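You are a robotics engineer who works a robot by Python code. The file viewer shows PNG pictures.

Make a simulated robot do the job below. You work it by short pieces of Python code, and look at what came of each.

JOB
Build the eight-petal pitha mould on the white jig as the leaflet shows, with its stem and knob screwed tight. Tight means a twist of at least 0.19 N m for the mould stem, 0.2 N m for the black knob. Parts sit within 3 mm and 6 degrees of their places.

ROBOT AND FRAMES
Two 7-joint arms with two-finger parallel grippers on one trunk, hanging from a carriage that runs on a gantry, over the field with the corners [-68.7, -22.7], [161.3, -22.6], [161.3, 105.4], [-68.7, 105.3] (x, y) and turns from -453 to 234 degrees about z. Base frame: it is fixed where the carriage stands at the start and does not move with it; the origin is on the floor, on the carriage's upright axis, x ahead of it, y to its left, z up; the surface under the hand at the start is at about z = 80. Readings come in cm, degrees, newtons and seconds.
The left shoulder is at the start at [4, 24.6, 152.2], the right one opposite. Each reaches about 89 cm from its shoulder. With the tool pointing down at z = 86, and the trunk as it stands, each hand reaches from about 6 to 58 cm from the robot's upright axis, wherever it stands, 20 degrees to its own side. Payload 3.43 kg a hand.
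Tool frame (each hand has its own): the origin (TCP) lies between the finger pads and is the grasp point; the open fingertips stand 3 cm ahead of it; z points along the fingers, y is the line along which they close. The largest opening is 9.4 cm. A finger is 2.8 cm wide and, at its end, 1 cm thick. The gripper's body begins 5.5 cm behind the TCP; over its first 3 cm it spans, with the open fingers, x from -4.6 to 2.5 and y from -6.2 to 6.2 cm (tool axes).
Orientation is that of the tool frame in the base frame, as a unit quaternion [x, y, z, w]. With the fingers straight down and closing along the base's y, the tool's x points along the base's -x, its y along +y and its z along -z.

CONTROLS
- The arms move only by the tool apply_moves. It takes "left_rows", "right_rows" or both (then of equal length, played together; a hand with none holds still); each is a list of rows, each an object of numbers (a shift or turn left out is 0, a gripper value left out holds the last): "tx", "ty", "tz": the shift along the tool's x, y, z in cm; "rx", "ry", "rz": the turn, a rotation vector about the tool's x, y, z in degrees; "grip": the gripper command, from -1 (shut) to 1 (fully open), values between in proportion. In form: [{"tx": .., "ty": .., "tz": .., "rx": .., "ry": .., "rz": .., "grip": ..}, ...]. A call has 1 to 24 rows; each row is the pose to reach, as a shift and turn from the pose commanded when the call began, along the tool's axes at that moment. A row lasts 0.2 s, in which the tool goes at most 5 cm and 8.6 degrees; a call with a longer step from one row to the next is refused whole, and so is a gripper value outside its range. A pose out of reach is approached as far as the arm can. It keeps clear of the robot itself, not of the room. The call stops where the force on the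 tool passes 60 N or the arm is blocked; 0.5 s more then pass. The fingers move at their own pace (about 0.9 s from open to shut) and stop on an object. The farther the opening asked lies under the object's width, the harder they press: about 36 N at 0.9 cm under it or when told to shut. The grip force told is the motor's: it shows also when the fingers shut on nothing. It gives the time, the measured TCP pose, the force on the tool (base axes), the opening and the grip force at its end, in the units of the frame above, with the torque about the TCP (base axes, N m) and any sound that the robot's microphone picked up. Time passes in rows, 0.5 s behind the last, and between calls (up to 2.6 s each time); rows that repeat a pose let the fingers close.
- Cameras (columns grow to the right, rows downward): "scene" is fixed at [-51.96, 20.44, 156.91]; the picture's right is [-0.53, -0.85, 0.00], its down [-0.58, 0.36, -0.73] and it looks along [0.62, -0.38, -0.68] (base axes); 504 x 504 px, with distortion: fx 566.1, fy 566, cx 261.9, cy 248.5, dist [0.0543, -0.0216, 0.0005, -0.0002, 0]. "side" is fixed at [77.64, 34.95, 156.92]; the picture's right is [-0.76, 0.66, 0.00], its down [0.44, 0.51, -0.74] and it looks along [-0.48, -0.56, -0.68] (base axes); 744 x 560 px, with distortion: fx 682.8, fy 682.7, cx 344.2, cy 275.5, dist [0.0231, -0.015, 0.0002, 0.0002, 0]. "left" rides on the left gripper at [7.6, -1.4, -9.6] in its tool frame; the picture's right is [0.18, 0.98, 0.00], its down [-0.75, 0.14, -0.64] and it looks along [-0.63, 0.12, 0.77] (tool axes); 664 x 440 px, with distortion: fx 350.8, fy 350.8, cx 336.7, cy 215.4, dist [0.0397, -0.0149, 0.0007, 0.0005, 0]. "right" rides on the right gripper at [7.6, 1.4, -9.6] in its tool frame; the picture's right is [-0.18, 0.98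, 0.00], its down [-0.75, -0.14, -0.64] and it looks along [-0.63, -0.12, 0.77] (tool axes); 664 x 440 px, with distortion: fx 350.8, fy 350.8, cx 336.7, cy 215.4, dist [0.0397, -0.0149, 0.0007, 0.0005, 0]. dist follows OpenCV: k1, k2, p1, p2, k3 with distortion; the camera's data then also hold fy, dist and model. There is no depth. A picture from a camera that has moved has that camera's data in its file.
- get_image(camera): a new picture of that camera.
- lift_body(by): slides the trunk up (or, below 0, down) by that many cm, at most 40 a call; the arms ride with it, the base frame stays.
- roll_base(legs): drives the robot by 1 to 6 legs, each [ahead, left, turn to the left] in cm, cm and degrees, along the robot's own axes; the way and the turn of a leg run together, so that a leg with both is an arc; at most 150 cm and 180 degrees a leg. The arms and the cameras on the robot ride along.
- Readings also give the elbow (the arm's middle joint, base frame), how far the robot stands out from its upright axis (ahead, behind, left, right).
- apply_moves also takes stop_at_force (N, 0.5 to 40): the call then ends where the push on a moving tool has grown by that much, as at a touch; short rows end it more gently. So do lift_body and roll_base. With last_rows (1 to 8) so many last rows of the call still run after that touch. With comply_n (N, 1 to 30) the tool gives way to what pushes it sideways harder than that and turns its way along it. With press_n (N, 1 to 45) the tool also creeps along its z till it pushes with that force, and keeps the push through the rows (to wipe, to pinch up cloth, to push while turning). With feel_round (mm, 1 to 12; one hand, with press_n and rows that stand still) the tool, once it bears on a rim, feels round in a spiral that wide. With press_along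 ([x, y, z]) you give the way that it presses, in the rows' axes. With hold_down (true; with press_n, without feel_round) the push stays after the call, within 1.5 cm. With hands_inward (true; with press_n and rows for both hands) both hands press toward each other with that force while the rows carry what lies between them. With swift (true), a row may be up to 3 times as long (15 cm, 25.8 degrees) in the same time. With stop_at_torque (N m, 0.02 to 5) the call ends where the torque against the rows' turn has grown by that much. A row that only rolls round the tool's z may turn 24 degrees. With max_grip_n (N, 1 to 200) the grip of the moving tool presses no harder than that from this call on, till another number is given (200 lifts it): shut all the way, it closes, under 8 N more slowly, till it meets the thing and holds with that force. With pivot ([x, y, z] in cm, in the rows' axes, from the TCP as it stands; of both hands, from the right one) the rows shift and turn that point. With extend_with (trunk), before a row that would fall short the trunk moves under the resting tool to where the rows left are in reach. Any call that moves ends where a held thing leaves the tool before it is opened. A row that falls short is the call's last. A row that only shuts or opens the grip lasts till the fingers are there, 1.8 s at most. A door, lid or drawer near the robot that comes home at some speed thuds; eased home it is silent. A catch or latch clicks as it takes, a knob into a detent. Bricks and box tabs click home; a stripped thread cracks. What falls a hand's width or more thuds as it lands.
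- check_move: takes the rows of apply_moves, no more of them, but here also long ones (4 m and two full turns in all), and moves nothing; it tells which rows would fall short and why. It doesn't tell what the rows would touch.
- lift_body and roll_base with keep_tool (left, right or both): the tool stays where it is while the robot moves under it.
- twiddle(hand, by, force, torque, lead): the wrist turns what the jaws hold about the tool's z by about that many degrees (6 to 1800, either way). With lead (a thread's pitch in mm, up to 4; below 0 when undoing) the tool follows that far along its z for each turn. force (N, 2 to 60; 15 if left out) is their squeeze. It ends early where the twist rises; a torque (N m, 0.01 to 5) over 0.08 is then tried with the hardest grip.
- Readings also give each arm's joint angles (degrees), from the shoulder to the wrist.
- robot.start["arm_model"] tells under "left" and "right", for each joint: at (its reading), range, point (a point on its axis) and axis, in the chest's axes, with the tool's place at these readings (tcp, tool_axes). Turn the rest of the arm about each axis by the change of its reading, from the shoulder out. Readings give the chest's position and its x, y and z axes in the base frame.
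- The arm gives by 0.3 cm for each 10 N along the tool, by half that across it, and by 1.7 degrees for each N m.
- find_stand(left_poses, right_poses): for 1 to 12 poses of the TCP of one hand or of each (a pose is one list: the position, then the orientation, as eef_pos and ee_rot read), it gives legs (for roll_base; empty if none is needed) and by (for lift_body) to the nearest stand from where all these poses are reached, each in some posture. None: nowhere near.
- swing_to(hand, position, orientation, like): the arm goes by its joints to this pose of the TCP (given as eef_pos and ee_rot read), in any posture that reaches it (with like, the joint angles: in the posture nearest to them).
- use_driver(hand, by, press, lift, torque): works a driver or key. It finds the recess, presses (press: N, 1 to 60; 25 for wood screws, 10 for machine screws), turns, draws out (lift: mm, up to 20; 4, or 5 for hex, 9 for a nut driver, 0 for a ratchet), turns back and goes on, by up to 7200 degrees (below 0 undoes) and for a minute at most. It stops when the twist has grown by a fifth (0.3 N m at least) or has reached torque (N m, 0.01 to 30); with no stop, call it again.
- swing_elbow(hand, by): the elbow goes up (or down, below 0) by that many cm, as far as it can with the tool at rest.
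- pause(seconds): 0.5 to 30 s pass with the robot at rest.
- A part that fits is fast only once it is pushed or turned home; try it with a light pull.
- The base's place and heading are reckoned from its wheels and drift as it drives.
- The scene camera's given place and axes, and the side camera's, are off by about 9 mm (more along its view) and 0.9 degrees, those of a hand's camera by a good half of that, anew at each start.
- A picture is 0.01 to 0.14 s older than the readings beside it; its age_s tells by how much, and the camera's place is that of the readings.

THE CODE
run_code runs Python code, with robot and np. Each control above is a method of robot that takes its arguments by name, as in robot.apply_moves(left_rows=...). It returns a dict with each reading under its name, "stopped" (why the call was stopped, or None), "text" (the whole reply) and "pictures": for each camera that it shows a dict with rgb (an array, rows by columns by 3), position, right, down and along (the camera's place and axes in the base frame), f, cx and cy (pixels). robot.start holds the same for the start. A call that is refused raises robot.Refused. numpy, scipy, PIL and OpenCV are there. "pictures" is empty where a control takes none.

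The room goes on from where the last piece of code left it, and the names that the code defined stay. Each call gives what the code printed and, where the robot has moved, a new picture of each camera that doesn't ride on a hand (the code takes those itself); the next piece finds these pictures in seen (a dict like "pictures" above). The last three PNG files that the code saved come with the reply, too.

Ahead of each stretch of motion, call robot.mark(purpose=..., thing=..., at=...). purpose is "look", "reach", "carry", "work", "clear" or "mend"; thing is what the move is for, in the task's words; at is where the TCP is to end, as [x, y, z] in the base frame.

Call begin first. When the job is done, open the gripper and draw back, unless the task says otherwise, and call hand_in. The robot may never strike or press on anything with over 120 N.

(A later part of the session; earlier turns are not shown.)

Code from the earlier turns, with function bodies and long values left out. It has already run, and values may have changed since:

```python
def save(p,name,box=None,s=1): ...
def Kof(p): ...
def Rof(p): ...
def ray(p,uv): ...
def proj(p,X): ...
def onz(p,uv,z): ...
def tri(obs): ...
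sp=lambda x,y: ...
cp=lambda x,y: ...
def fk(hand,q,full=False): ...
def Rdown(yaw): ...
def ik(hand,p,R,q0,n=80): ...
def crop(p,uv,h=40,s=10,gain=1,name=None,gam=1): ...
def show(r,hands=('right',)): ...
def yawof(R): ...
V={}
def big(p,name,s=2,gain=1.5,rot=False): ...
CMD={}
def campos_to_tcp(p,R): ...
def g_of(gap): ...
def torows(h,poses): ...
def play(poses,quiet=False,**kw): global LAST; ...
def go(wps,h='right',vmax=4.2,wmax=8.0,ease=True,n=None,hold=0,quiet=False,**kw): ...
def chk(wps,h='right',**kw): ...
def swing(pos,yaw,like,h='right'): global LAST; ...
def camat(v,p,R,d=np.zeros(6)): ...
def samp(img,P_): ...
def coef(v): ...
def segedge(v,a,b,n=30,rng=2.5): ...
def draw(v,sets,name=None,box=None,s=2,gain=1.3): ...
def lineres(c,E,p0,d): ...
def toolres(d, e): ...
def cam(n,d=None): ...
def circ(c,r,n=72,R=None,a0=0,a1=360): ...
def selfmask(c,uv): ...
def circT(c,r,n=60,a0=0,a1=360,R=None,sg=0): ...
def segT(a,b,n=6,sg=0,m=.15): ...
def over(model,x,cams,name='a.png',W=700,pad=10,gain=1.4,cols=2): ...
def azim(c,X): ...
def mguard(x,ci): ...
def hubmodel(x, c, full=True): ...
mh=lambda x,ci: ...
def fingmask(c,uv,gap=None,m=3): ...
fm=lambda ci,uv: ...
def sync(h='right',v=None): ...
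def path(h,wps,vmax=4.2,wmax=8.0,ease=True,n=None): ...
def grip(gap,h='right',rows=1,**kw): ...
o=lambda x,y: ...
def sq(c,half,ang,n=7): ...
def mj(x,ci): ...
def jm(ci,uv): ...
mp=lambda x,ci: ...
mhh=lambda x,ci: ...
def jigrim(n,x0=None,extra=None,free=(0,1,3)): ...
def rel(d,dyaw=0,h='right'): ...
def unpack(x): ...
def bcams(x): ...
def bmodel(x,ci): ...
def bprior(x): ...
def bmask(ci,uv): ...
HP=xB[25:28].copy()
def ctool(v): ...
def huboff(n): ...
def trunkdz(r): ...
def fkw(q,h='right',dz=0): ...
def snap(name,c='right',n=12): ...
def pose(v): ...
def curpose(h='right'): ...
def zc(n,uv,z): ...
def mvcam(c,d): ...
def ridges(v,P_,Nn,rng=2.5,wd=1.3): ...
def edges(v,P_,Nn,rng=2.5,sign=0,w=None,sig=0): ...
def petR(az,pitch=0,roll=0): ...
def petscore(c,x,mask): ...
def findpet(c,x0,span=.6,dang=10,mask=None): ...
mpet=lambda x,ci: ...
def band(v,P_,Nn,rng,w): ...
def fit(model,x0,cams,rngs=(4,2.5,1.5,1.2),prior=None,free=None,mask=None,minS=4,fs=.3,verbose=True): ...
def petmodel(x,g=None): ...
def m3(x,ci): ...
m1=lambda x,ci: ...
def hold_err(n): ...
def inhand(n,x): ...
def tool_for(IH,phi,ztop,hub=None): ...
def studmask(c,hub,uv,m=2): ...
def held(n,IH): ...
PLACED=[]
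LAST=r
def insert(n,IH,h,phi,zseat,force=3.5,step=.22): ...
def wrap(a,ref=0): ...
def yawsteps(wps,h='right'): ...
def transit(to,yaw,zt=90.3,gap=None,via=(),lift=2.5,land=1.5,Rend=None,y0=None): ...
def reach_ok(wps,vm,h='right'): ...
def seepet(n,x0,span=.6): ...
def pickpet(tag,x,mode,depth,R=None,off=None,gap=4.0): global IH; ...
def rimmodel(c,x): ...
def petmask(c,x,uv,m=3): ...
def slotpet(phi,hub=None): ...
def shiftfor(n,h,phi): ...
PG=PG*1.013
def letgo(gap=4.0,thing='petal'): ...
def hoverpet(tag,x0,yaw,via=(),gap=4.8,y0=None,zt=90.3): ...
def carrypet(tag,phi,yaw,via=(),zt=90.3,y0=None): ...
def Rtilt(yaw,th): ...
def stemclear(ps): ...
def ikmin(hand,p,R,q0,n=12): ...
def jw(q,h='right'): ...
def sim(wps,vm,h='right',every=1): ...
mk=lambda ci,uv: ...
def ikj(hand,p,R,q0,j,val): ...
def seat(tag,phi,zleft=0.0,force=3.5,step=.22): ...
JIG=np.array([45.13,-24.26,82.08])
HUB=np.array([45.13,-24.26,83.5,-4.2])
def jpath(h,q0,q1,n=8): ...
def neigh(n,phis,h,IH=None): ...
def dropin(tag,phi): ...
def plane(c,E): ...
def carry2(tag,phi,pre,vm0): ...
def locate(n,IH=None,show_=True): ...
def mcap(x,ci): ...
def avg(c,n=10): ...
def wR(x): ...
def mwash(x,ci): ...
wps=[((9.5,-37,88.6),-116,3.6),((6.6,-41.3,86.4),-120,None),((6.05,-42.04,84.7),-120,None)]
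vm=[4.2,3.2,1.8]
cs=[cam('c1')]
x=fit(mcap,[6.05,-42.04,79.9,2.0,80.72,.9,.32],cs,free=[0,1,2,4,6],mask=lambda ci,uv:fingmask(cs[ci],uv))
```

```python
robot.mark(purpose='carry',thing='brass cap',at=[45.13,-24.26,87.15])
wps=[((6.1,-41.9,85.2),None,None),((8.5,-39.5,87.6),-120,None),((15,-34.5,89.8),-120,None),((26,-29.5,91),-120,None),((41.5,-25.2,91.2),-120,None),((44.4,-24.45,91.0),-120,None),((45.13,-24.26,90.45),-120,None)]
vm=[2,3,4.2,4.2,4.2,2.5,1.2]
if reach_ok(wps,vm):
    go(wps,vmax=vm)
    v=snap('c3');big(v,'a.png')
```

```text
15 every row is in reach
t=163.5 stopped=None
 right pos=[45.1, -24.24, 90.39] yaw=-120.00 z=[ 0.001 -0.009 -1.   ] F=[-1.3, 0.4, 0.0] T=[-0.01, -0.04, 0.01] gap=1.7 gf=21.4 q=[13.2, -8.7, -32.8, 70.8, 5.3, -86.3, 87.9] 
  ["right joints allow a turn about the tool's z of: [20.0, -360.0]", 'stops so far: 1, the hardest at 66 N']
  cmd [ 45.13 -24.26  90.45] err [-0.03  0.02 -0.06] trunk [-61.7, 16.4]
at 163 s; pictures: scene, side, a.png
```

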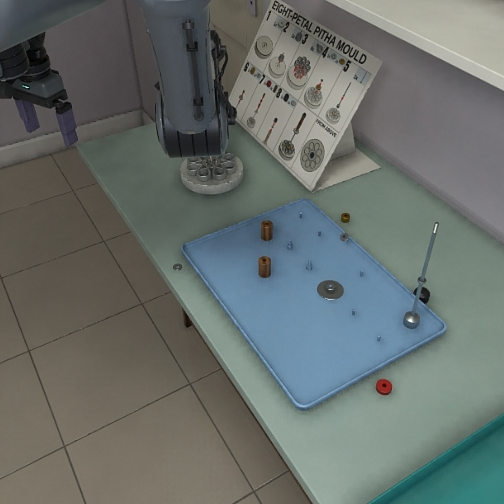

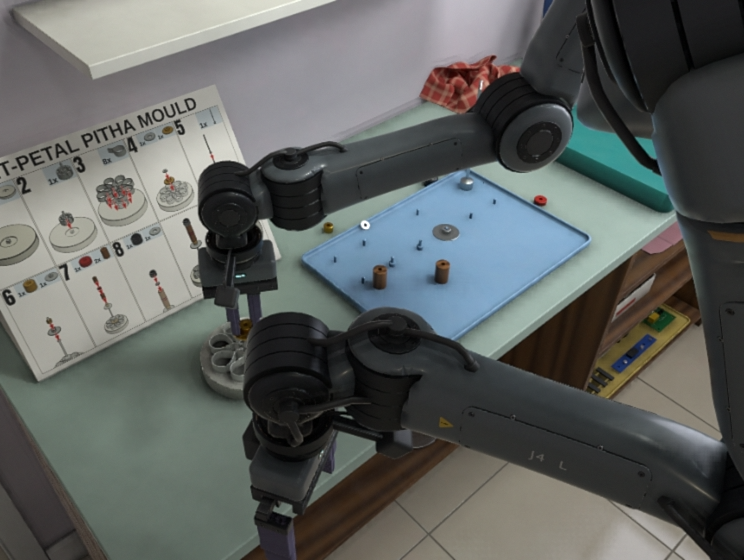

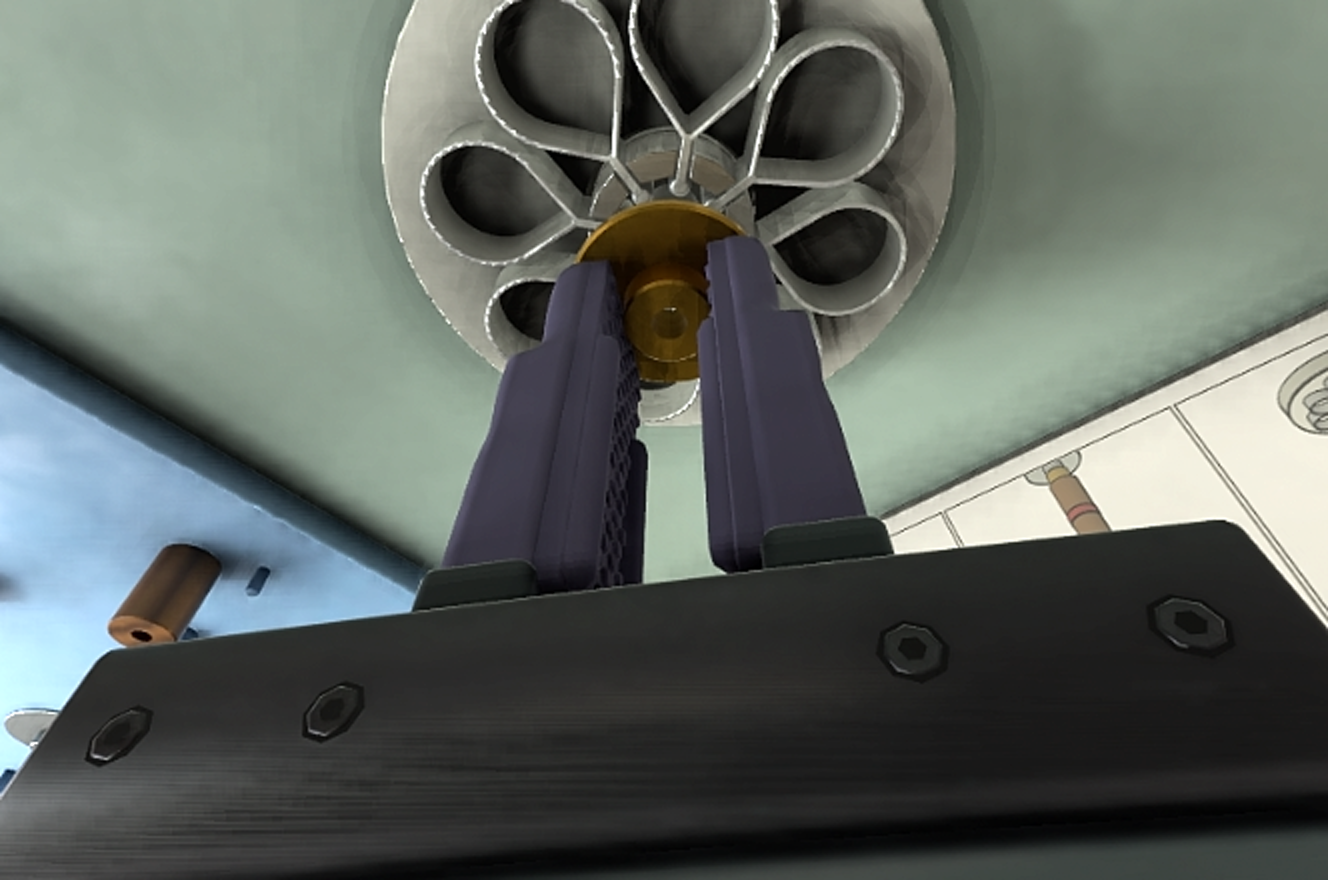

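```python
cs=[cam('c3')];p,R=pose(V['c3']);print(p,R)
jm=lambda x,ci:rimmodel(cs[ci],x)
capc=p+R@[0,0,3.45]
def jmask(ci,uv): return fingmask(cs[ci],uv)&(np.linalg.norm(uv-proj(cs[ci],capc),axis=1)>55)&(uv[:,1]>3)
j=fit(jm,np.r_[JIG,2.3],cs,free=[0,1,2],mask=jmask);a=over(jm,j,cs,None,700,cols=1)
def mcap2(x,ci):
    a=azim(cs[ci],x);return [circT(x[:3],x[3],50,a+70,a+290),circT((x[0],x[1],x[4]),x[5],40),circT((x[0],x[1],x[4]),x[6],20),circT((x[0],x[1],x[2]-x[7]),x[3],24,a-50,a+50)]
x=fit(mcap2,[*capc[:2],capc[2],1.98,capc[2]+.8,.905,.333,.22],cs,rngs=(3,2,1.5,1.2),free=[0,1,2,4],mask=lambda ci,uv:fingmask(cs[ci],uv,m=2),minS=2.5)
b=over(mcap2,x,cs,None,700,cols=1,gain=2);save(np.hstack([a,b]),'a.png')
print('cap in tool',R.T@(x[:3]-p),R.T@(np.r_[x[:2],x[4]]-p))
```

```text
[ 45.118 -24.161  90.362] [[ 0.499  0.866  0.   ]
 [ 0.866 -0.499 -0.008]
 [-0.007  0.004 -1.   ]]
fit [ 45.003 -24.327  82.057   2.3  ] n 142 med 0.1
fit [ 45.129 -24.112  86.956   1.98   87.762   0.905   0.333   0.22 ] n 60 med 0.219
cap in tool [ 0.071 -0.029  3.405] [ 0.065 -0.026  2.599]
at 163 s; pictures: a.png
```

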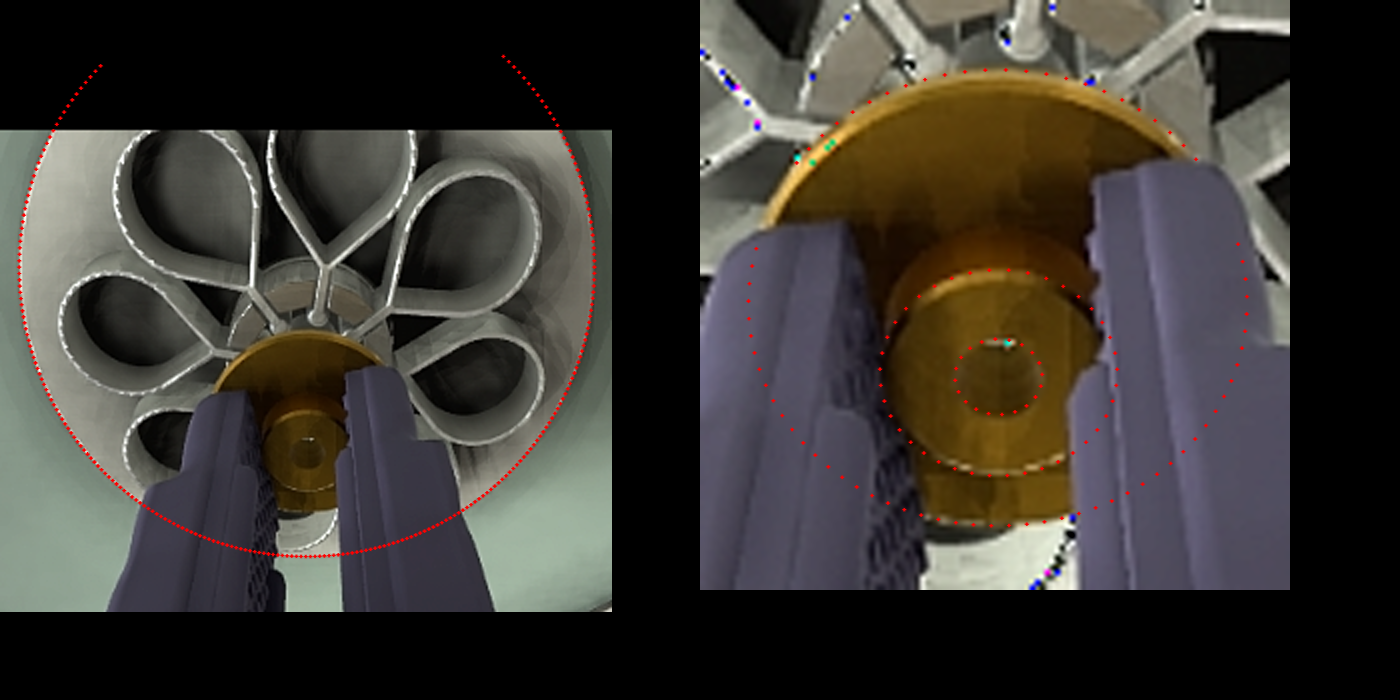

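```python
CAPT=np.array([.03,-.03,3.68])
def jigfit(n,excl=None,rad=55):
    global cs
    cs=[cam(n)];p,R=pose(V[n]);ex=proj(cs[0],p+R@[0,0,3.45]) if excl is None else proj(cs[0],excl)
    return fit(lambda x,ci:rimmodel(cs[ci],x),np.r_[JIG,2.3],cs,rngs=(8,4,2,1.2),free=[0,1,2],mask=lambda ci,uv:fingmask(cs[ci],uv)&(np.linalg.norm(uv-ex,axis=1)>rad)&(uv[:,1]>3))
def caperr(n):
    j=jigfit(n);p,R=pose(V[n]);b=p+R@CAPT;e=j[:2]+[.025,.01]-b[:2];print('err',e,'bottom',b[2]-j[2]+82.08);return e
e=caperr('c3')
go([rel([*e,-.3])],vmax=.25,stop_at_force=3)
snap('c4');e=caperr('c4')
```

```text
fit [ 45.003 -24.327  82.057   2.3  ] n 142 med 0.1
err [-0.08  -0.168] bottom 86.7047686516542
t=164.3 stopped=None
 right pos=[45.0, -24.38, 90.11] yaw=-120.00 z=[ 0.001 -0.009 -1.   ] F=[0.0, 0.7, -0.1] T=[0.0, 0.01, 0.01] gap=1.7 gf=21.2 q=[13.3, -8.7, -32.5, 70.3, 5.2, -85.8, 87.7] 
  ["right joints allow a turn about the tool's z of: [10.0, -360.0]", 'stops so far: 1, the hardest at 66 N']
  cmd [ 45.05  -24.428  90.15 ] err [-0.05   0.048 -0.04 ] trunk [-61.7, 16.4]
fit [ 44.991 -24.313  82.086   2.3  ] n 130 med 0.133
err [-0.001  0.027] bottom 86.42575280976888
at 164 s; pictures: scene, side
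```

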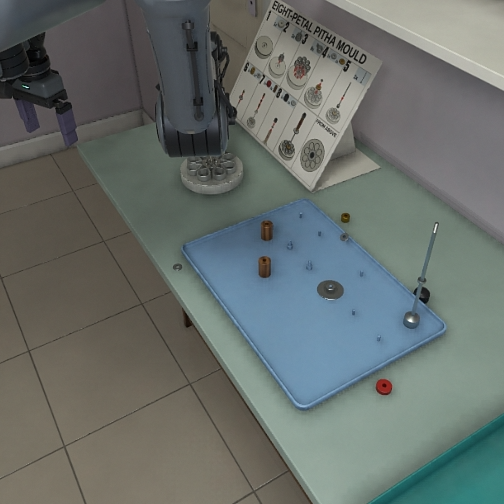

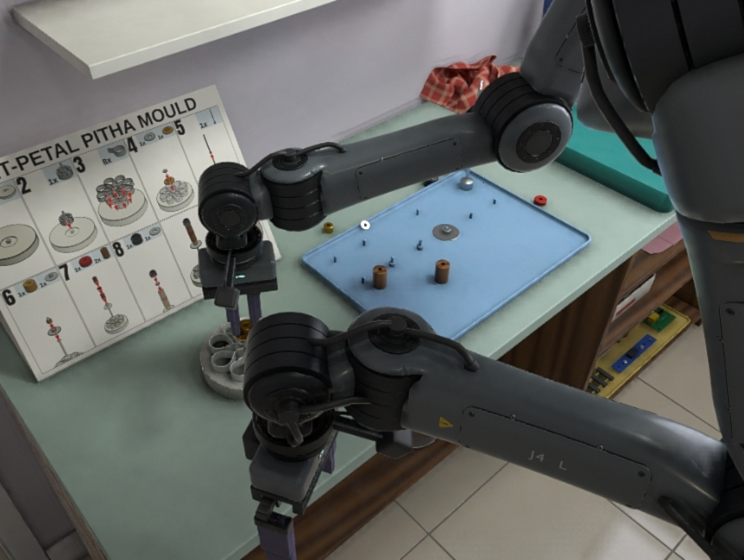

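```python
go([rel([0,.015,-.7]),rel([0,.015,-2.6]),rel([0,.015,-3.1])],vmax=[.2,.45,.2],ease=False,stop_at_force=4)
v=snap('c5');e=caperr('c5');crop(v,(334,130),110,4,1.6,'a.png');
```

```text
t=167.1 stopped=stopped in row 11 (right hand): the force on the tool changed by as much as was asked; the commanded pose now lies on the row's line, as far along as the tool got
 right pos=[44.99, -24.38, 87.52] yaw=-120.00 z=[ 0.001 -0.009 -1.   ] F=[-0.1, 0.2, 0.4] T=[0.02, 0.03, 0.01] gap=1.7 gf=20.9 q=[14.5, -8.8, -31.9, 64.4, -0.2, -81.0, 92.6] 
  ["right joints allow a turn about the tool's z of: [0.0, -360.0]", 'stops so far: 1, the hardest at 66 N', "stopped in row 11 (right hand): the force on the tool changed by as much as was asked; the commanded pose now lies on the row's line, as far along as the tool got"]
  cmd [ 44.99 -24.38  87.52] err [0. 0. 0.] trunk [-61.8, 16.3]
fit [ 45.006 -24.299  82.181   2.3  ] n 134 med 0.129
err [-0.006  0.056] bottom 83.64850510240323
at 167 s; pictures: scene, side, a.png
```

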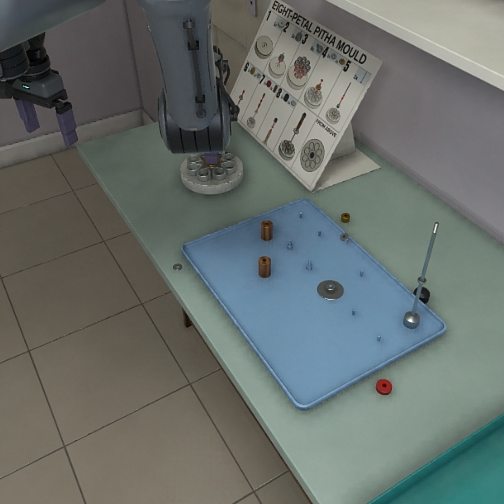

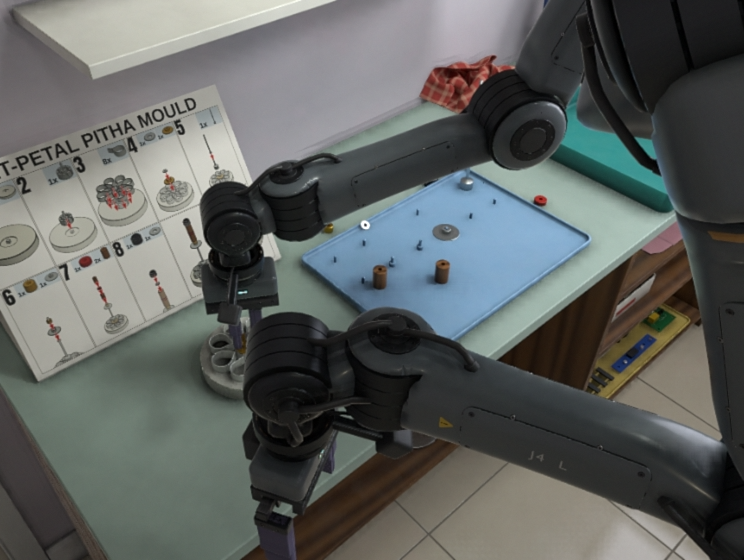

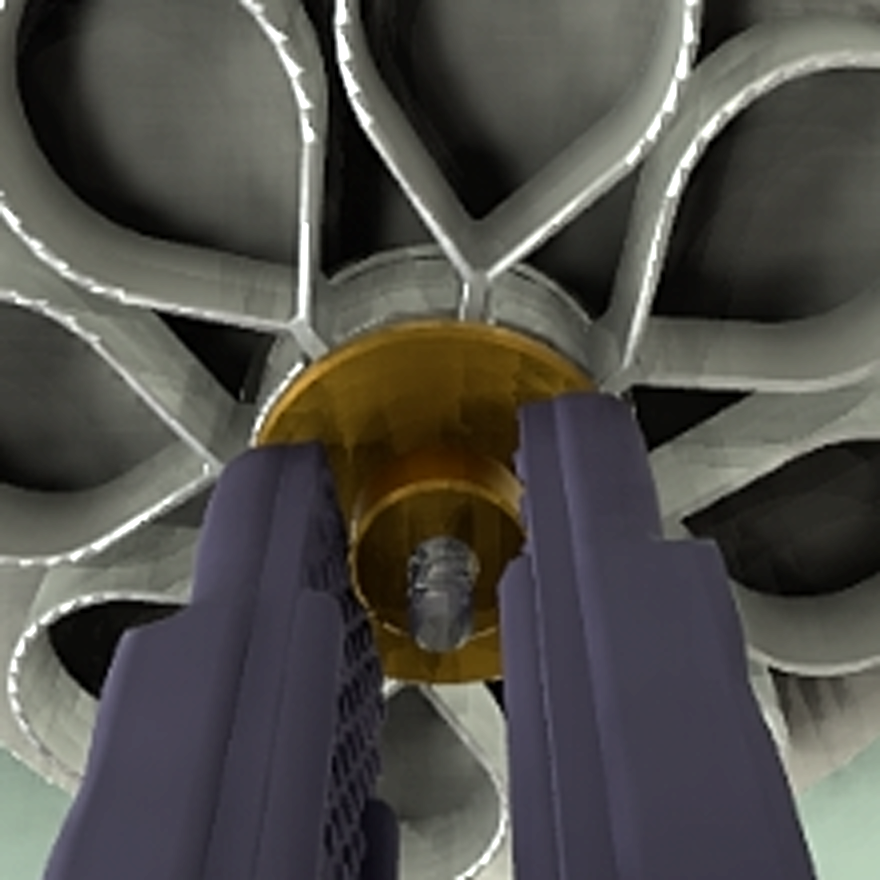

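```python
letgo(3.2,'brass cap')
wps,vm=transit((22.4,-4.95,84.6),-92,zt=90.6,gap=3.2)
print(reach_ok(wps,vm));sim(wps,vm,every=3)
v=snap('c6');crop(v,(334,130),110,4,1.6,'a.png');
j=jigfit('c6');cs=[cam('c6')]
x=fit(mcap2,[j[0],j[1],j[2]+1.7,1.98,j[2]+2.5,.905,.333,.22],cs,rngs=(3,2,1.5,1.2),free=[0,1,2,4],mask=lambda ci,uv:fingmask(cs[ci],uv,m=2),minS=2.5,prior=lambda y:[(y[0]-j[0]-.025)/.02,(y[1]-j[1]-.01)/.02])
print(x[2]-j[2],x[4]-j[2]);over(mcap2,x,cs,'b.png',700,cols=1,gain=1.6);
```

```text
14 every row is in reach
True
[ 45.  -24.4  88.2] [ 14.  -9. -31.  66.  -0. -83.  92.] elbow [ 14.  -8. 115.] j5 [ 38. -21. 108.]
[ 38.9 -19.1  90.6] [  1.  -1. -34.  88.  -4. -90.  89.] elbow [  6.  -4. 113.] j5 [ 32. -16. 110.]
[ 29.8 -11.3  90.6] [-14.  11. -38. 107.  -7. -89.  87.] elbow [ -4.   1. 113.] j5 [ 22.  -9. 110.]
[22.4 -5.  89.2] [-21.  24. -45. 114.  -8. -82.  89.] elbow [-12.   1. 116.] j5 [ 15.  -5. 109.]
[22.4 -5.  85.1] [-18.  24. -48. 106.  -7. -76.  90.] elbow [-12.  -0. 116.] j5 [ 15.  -5. 106.]
fit [ 45.009 -24.298  82.184   2.3  ] n 132 med 0.165
fit [ 45.06  -24.304  84.031   1.98   84.841   0.905   0.333   0.22 ] n 97 med 0.202
1.8470046774684334 2.6572092221157106
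at 168 s; pictures: scene, side, a.png, b.png
```

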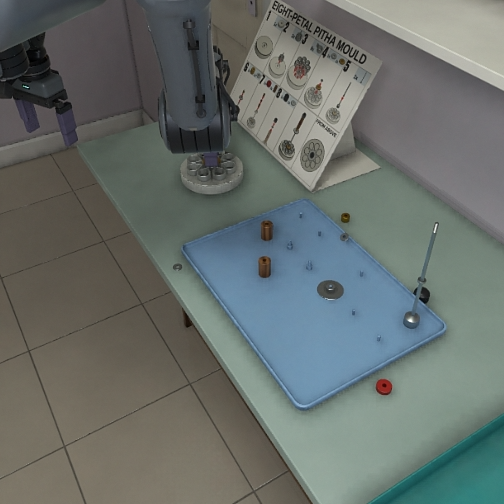

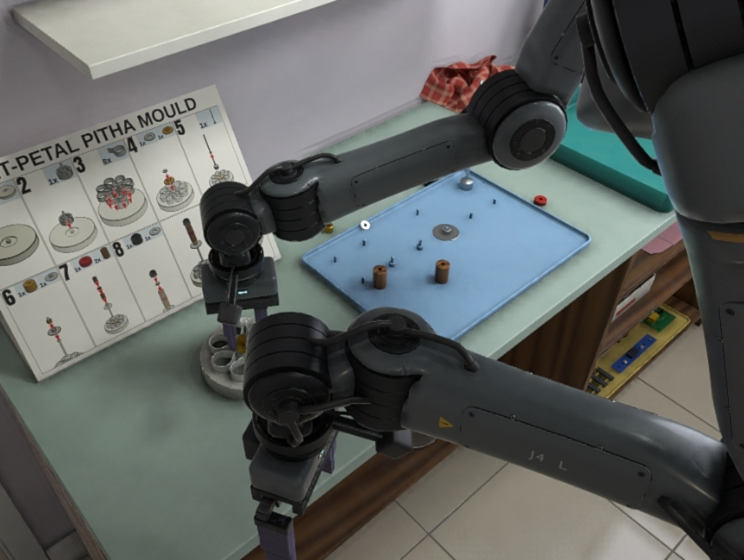

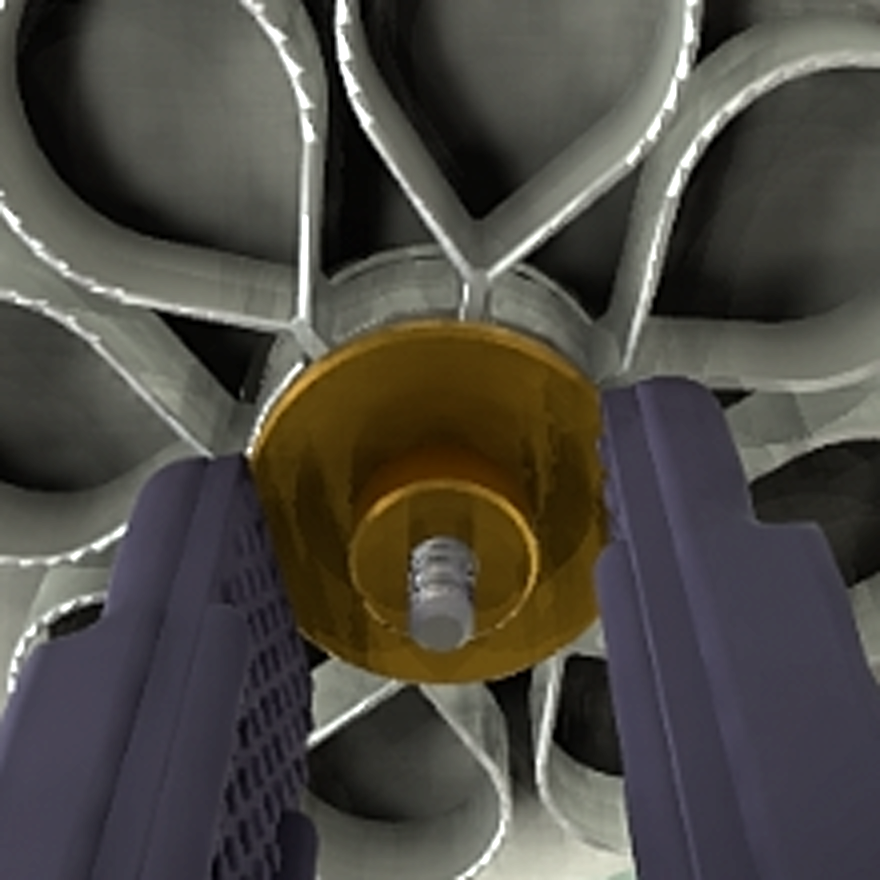

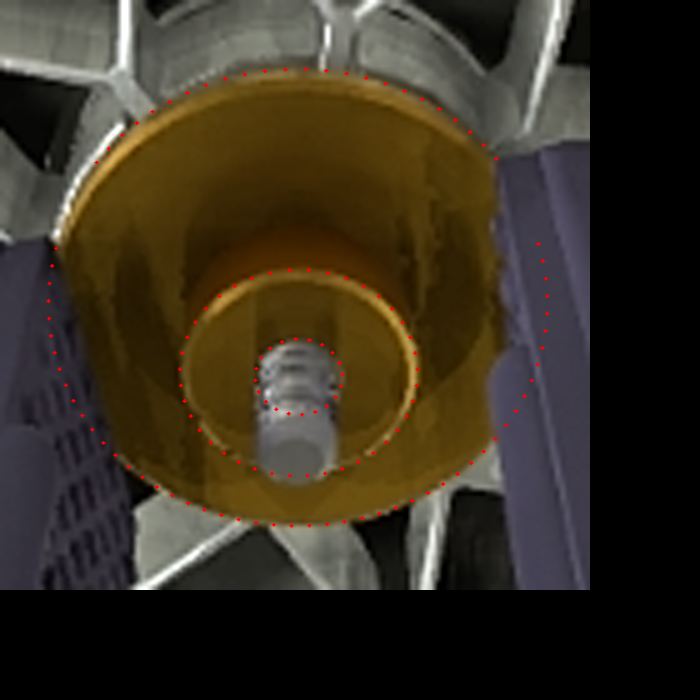

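```python
print(PLACED,PG,HP)
crop(V['p5g'],(334,110),110,5,1.5,'a.png');
```

```text
[-4.1, 175.9, -94.1, 85.9, -139.2, 40.8, -49.2, 130.8] [1.43  2.117 3.219] [1.982 1.434 0.172]
at 168 s; pictures: a.png
```

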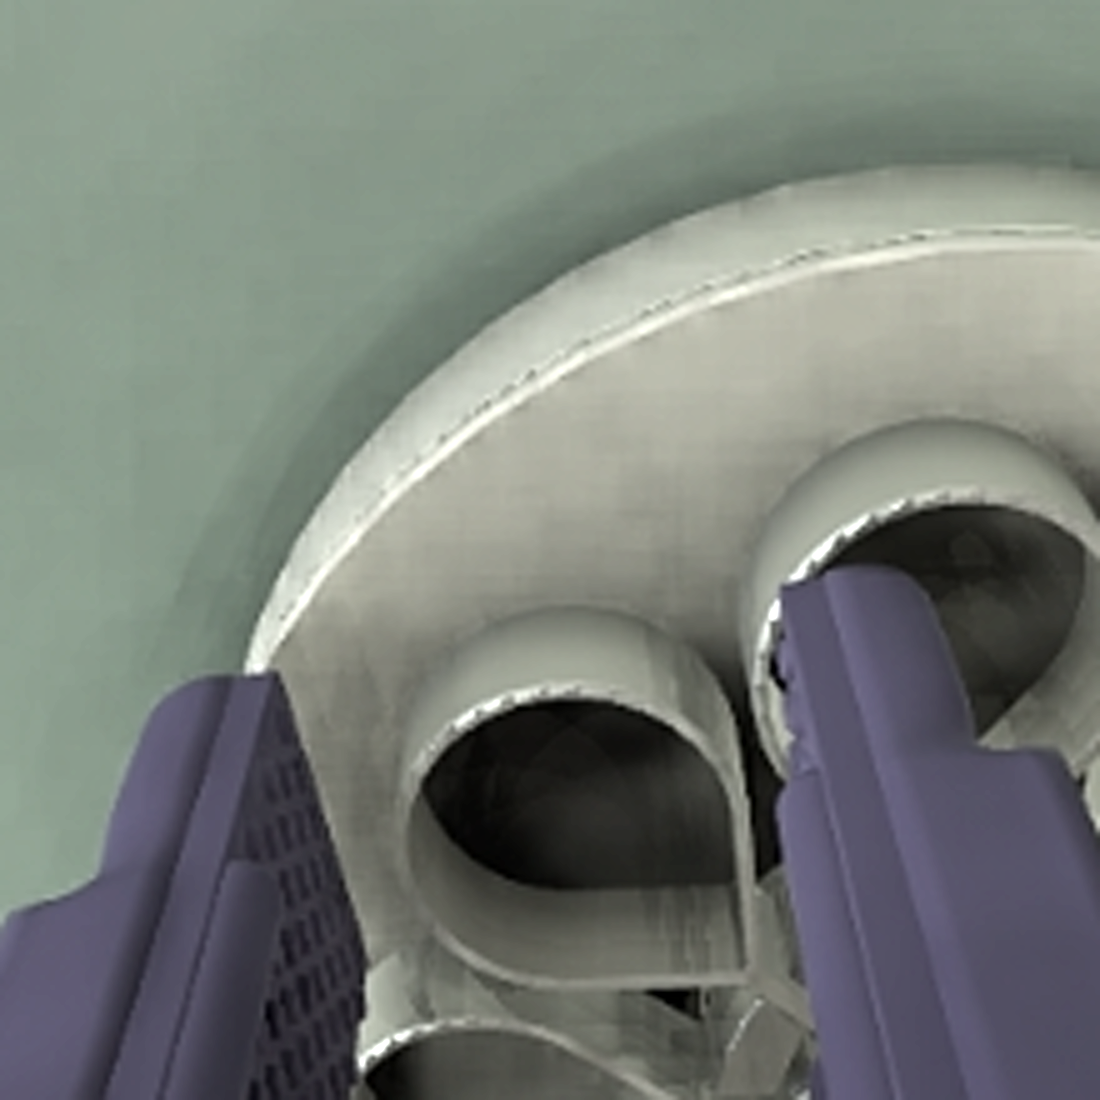

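```python
def mflower(x,ci=0):
    o=[]
    for k in range(8): o+=petmodel(slotpet(x[3]+45*k,x))[:3]
    return o
def flowerfit(n,exc,rad,x0=None,free=(0,1,2,3),rngs=(4,2.5,1.5,1.2),xm=None):
    c=cam(n);ex=proj(c,exc)
    if x0 is None:
        j=jigfit(n,exc,rad);x0=np.r_[j[:2],j[2]+1.42,-4.2]
    return fit(mflower,x0,[c],rngs=rngs,free=free,mask=lambda ci,uv:fingmask(c,uv)&(np.linalg.norm(uv-ex,axis=1)>rad)&(uv[:,1]>3)&(True if xm is None else xm(uv)))
for n in ('c3','c4','c6'):
    p,R=pose(V[n]);f=flowerfit(n,p+R@[0,0,3.45],50)
cs=[cam('c6')]
x=fit(mcap2,[f[0],f[1],f[2]+.3,1.98,f[2]+1.1,.905,.333,.22],cs,rngs=(5,3,2,1.5,1.2),free=[2,3,4,5],mask=lambda ci,uv:fingmask(cs[ci],uv,m=2),minS=2.5)
print(x[2]-f[2],x[4]-f[2])
draw(cs[0],[proj(cs[0],np.vstack([k[0] for k in mflower(f)])),proj(cs[0],np.vstack([k[0] for k in mcap2(x,0)])),proj(cs[0],circT(f[:3],1.982,60)[0])],'a.png',(200,0,470,240),5,1.4);
```

```text
fit [ 45.003 -24.327  82.057   2.3  ] n 142 med 0.1
fit [ 45.034 -24.278  83.507  -4.499] n 226 med 0.308
fit [ 44.991 -24.313  82.086   2.3  ] n 130 med 0.133
fit [ 45.021 -24.262  83.53   -4.519] n 223 med 0.298
fit [ 45.009 -24.298  82.184   2.3  ] n 132 med 0.165
fit [ 45.049 -24.28   83.553  -3.888] n 220 med 0.304
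fit [ 45.049 -24.28   84.057   1.979  84.83    0.88    0.333   0.22 ] n 87 med 0.337
0.504259500427878 1.277316757149677
at 168 s; pictures: a.png
```

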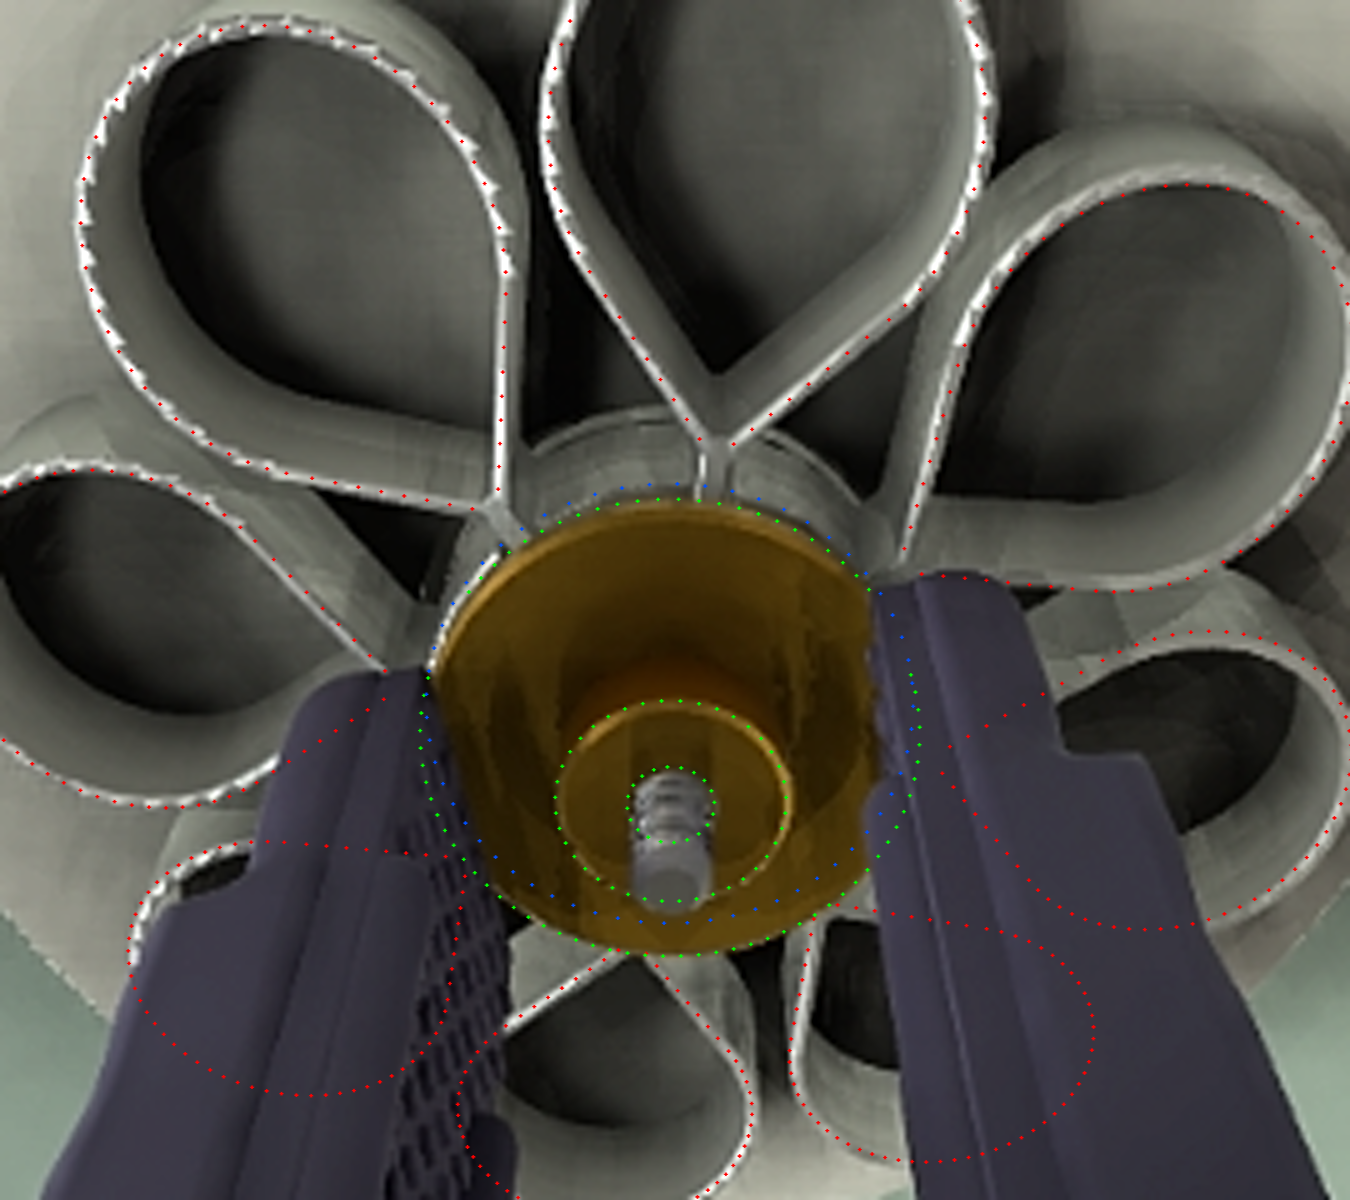

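```python
ims=[]
for n in ('r11','p1g','p8g','p3f','c3','p5g'):
    c=cam(n);u=proj(c,HUB[:3]+[0,0,.3]);ims.append(crop(V[n],u,60,4,1.5))
save(np.vstack([np.hstack(ims[:3]),np.hstack(ims[3:])]),'a.png')
```

```text
at 168 s; pictures: a.png
```

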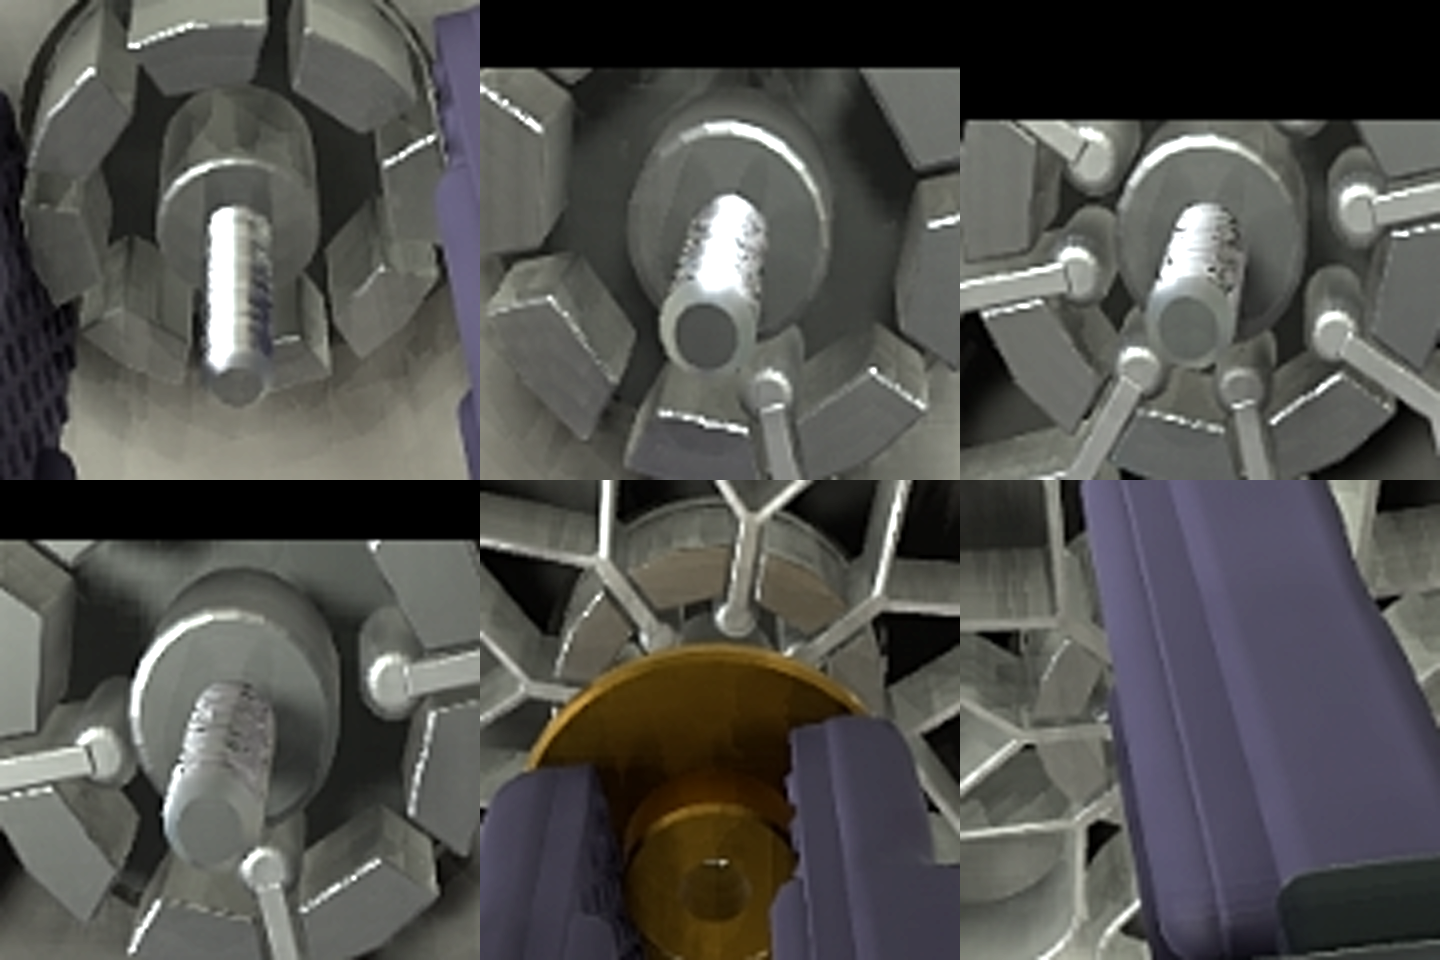

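```python
ims=[]
for n in ('r11','p1g','p8g','p3f'):
    c=cam(n);cs=[c];j=jigfit(n,HUB[:3],30)
    x0=np.r_[j[:2]+[.025,.01],j[2]+1.42,HUB[3],HP]
    h=fit(mhh,x0,[c],rngs=(4,2.5,1.5,1.2),free=[0,1,2,3],mask=lambda ci,uv:fingmask(c,uv)&studmask(c,x0,uv)&(uv[:,1]>3),prior=lambda x:[(x[0]-x0[0])/.03,(x[1]-x0[1])/.03])
    a=azim(c,h)
    m=lambda x,ci:[circT((h[0],h[1],x[0]),x[1],50,a-120,a+120),circT((h[0],h[1],x[2]),x[3],24,a+100,a+260)]
    best=None
    for dz in(0,.1,.2,.3):
        x=fit(m,[h[2]+dz,.8,h[2]+2.7,.25],[c],rngs=(2.5,1.5,1.2),verbose=False,mask=lambda ci,uv:uv[:,1]>3);print(n,dz,(x-[h[2],0,h[2],0]).round(3),round(fit.cost,2),len(fit.res))
    ims.append(over(m,x,[c],None,480,cols=1))
save(np.hstack(ims),'a.png')
```

```text
fit [ 45.069 -24.279  82.139   2.3  ] n 141 med 0.161
fit [ 45.104 -24.244  83.537  -4.149   1.982   1.434   0.172] n 93 med 0.256
r11 0 [0.093 0.757 2.681 0.311] 0.9 59
r11 0.1 [0.093 0.757 2.681 0.311] 0.88 59
r11 0.2 [0.093 0.757 2.681 0.311] 0.9 59
r11 0.3 [0.181 0.738 2.681 0.311] 1.68 52
fit [ 45.153 -24.254  82.028   2.3  ] n 88 med 0.176
fit [ 45.188 -24.232  83.436  -4.921   1.982   1.434   0.172] n 81 med 0.361
p1g 0 [0.054 0.751 2.657 0.211] 2.66 59
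p1g 0.1 [0.054 0.751 2.788 0.233] 2.17 50
p1g 0.2 [0.054 0.751 2.657 0.211] 2.67 59
p1g 0.3 [0.054 0.751 3.296 0.187] 2.41 62
fit [ 45.183 -24.322  82.034   2.3  ] n 87 med 0.191
fit [ 45.191 -24.281  83.523  -3.635   1.982   1.434   0.172] n 70 med 0.246
p8g 0 [0.238 0.739 2.204 0.311] 1.87 65
p8g 0.1 [0.242 0.74  2.204 0.311] 1.97 65
p8g 0.2 [0.242 0.74  2.204 0.311] 1.97 65
p8g 0.3 [0.242 0.74  2.204 0.311] 1.97 65
fit [ 45.031 -24.3    82.101   2.3  ] n 85 med 0.155
fit [ 45.042 -24.309  83.532  -5.094   1.982   1.434   0.172] n 79 med 0.301
p3f 0 [0.046 0.753 2.274 0.295] 1.17 51
p3f 0.1 [0.194 0.736 2.274 0.295] 1.74 65
p3f 0.2 [0.193 0.736 2.274 0.295] 1.74 65
p3f 0.3 [0.193 0.736 2.274 0.295] 1.74 65
at 168 s; pictures: a.png
```

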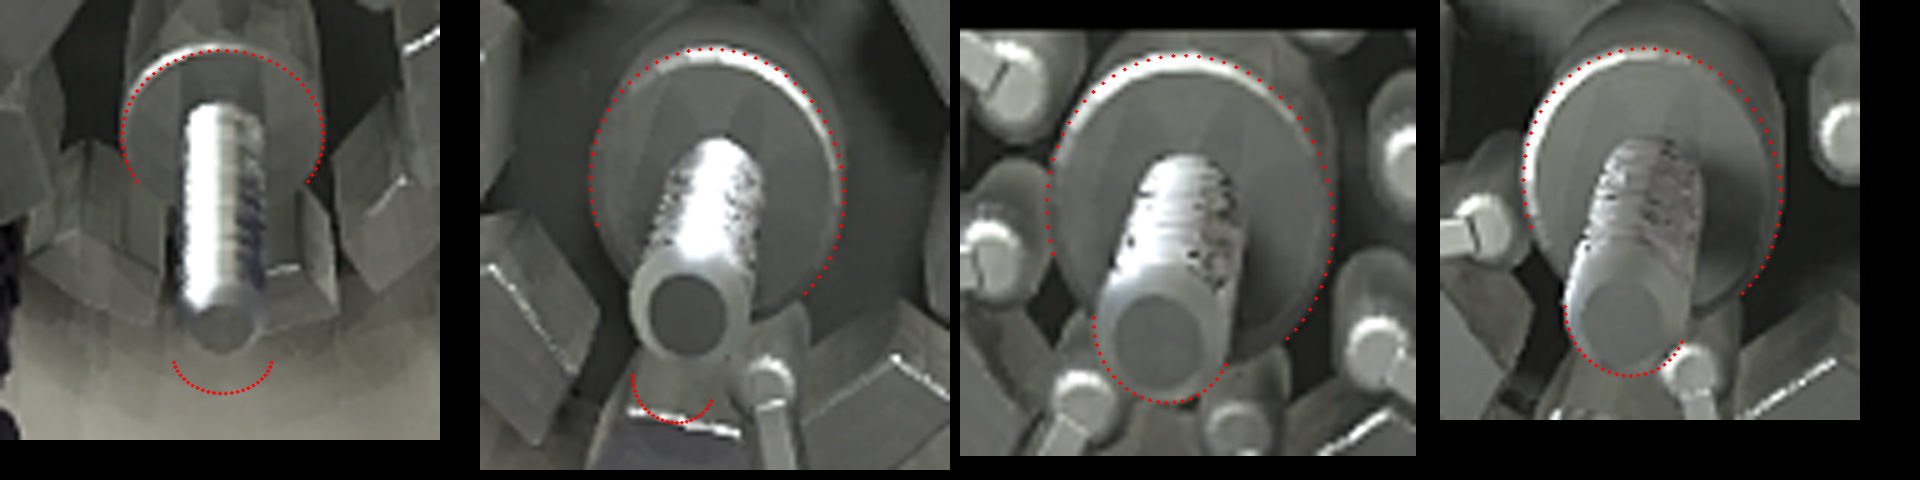

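```python
robot.mark(purpose='reach',thing='washer',at=[22.38,-4.98,83.0])
sync('right','c6');CMD['right'][1]=Rdown(-120)
wps,vm=transit((22.4,-4.95,84.0),-92,zt=90.4,gap=2.8)
go(wps,vmax=vm)
v=snap('w1a');big(v,'a.png')
```

```text
t=171.1 stopped=None
 right pos=[22.53, -4.98, 83.88] yaw=-92.27 z=[ 0.001 -0.004 -1.   ] F=[-0.9, 0.6, 0.4] T=[0.01, 0.01, -0.01] gap=2.82 gf=0.1 q=[-17.3, 24.1, -48.9, 104.1, -6.1, -74.6, 90.7] 
  ["right joints allow a turn about the tool's z of: [150.0, -360.0]", 'stops so far: 1, the hardest at 66 N']
  cmd [22.4  -4.95 84.  ] err [ 0.13 -0.03 -0.12] trunk [-61.8, 16.3]
at 171 s; pictures: scene, side, a.png
```

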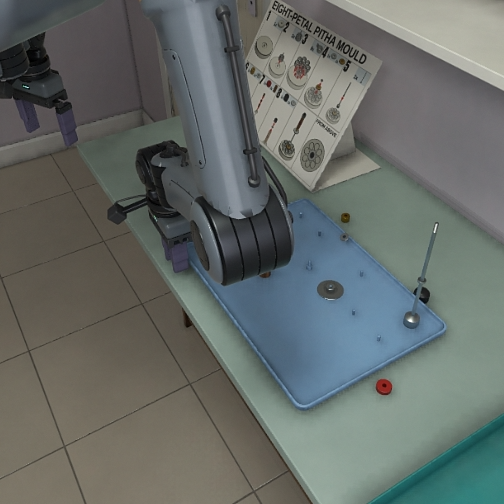

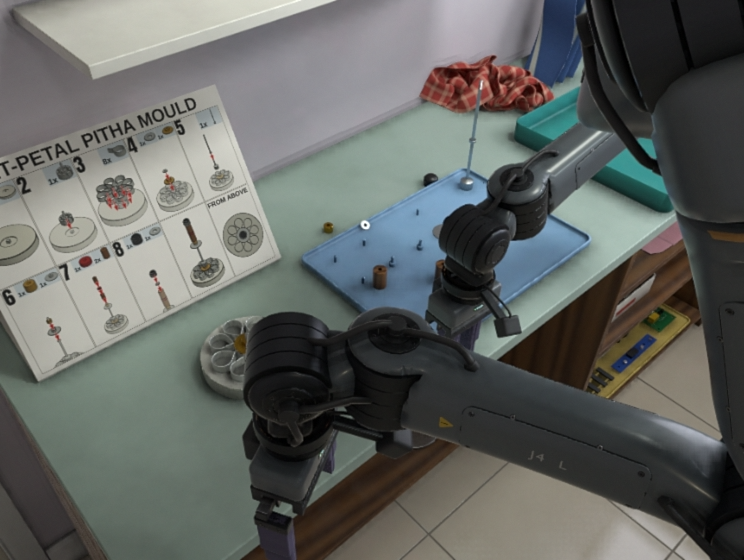

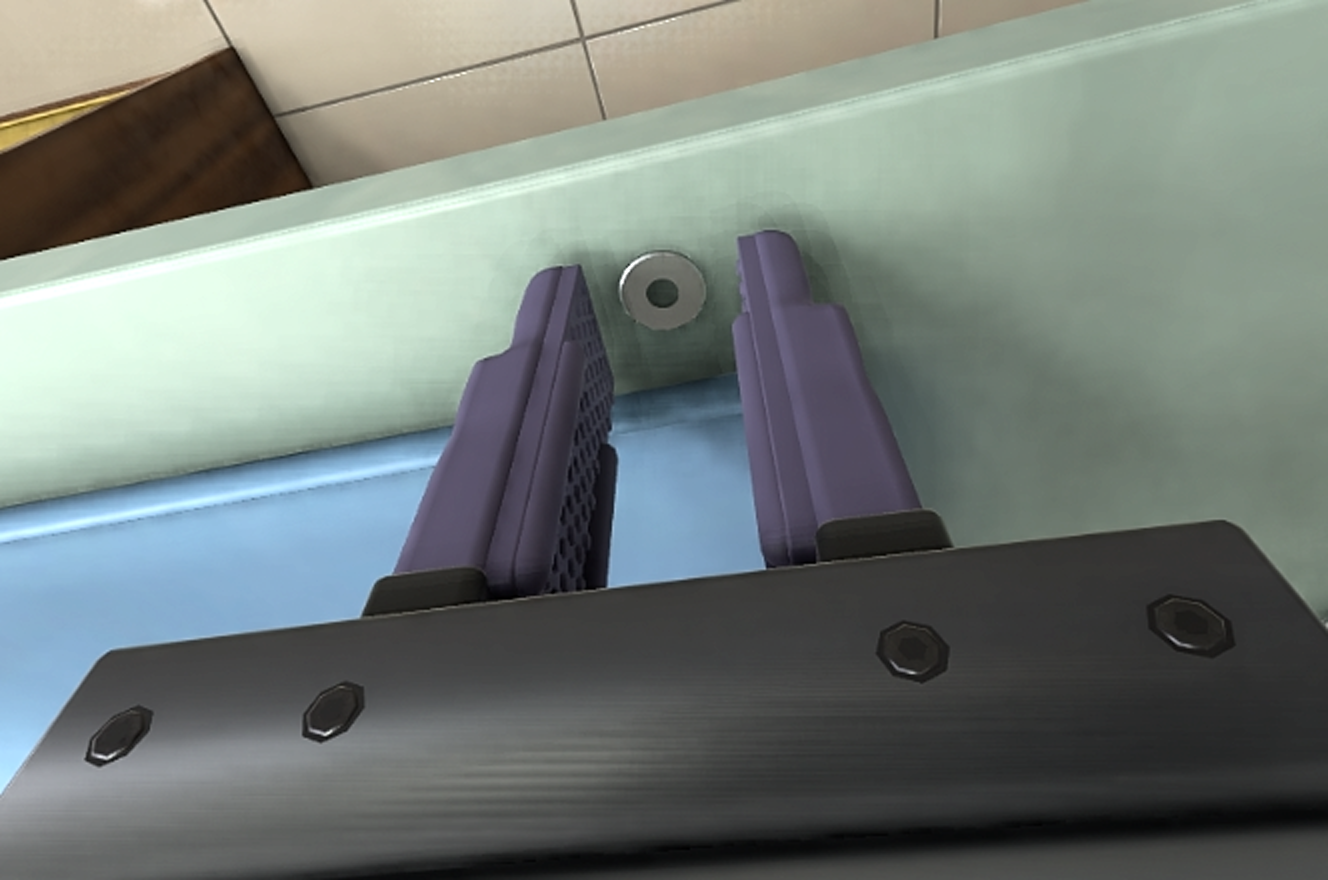

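```python
cs=[cam('w1a')];p,R=pose(V['w1a']);print(p,R)
x=np.r_[onz(cs[0],(331,146.5),79.86),0,0,.9,.32,.16]
x=fit(mwash,x,cs,rngs=(2.5,1.5,1.2),free=[0,1,2]);print(R.T@(x[:3]-p))
x=fit(mwash,np.r_[onz(cs[0],(331,146.5),79.86),0,0,.9,.32,.16],cs,rngs=(2.5,1.5,1.2),free=[0,1,5,6,7]);print(R.T@(x[:3]-p));xw1=x.copy()
over(mwash,x,cs,'a.png',cols=1);
```

```text
[22.451 -4.985 83.918] [[ 0.041  0.999  0.001]
 [ 0.999 -0.041 -0.004]
 [-0.004  0.001 -1.   ]]
fit [22.246 -5.16  79.665  0.     0.     0.9    0.32   0.16 ] n 78 med 0.344
[-0.168 -0.201  4.253]
fit [22.255 -5.063 79.86   0.     0.     0.893  0.338  0.051] n 75 med 0.192
[-0.071 -0.196  4.059]
at 171 s; pictures: a.png
```

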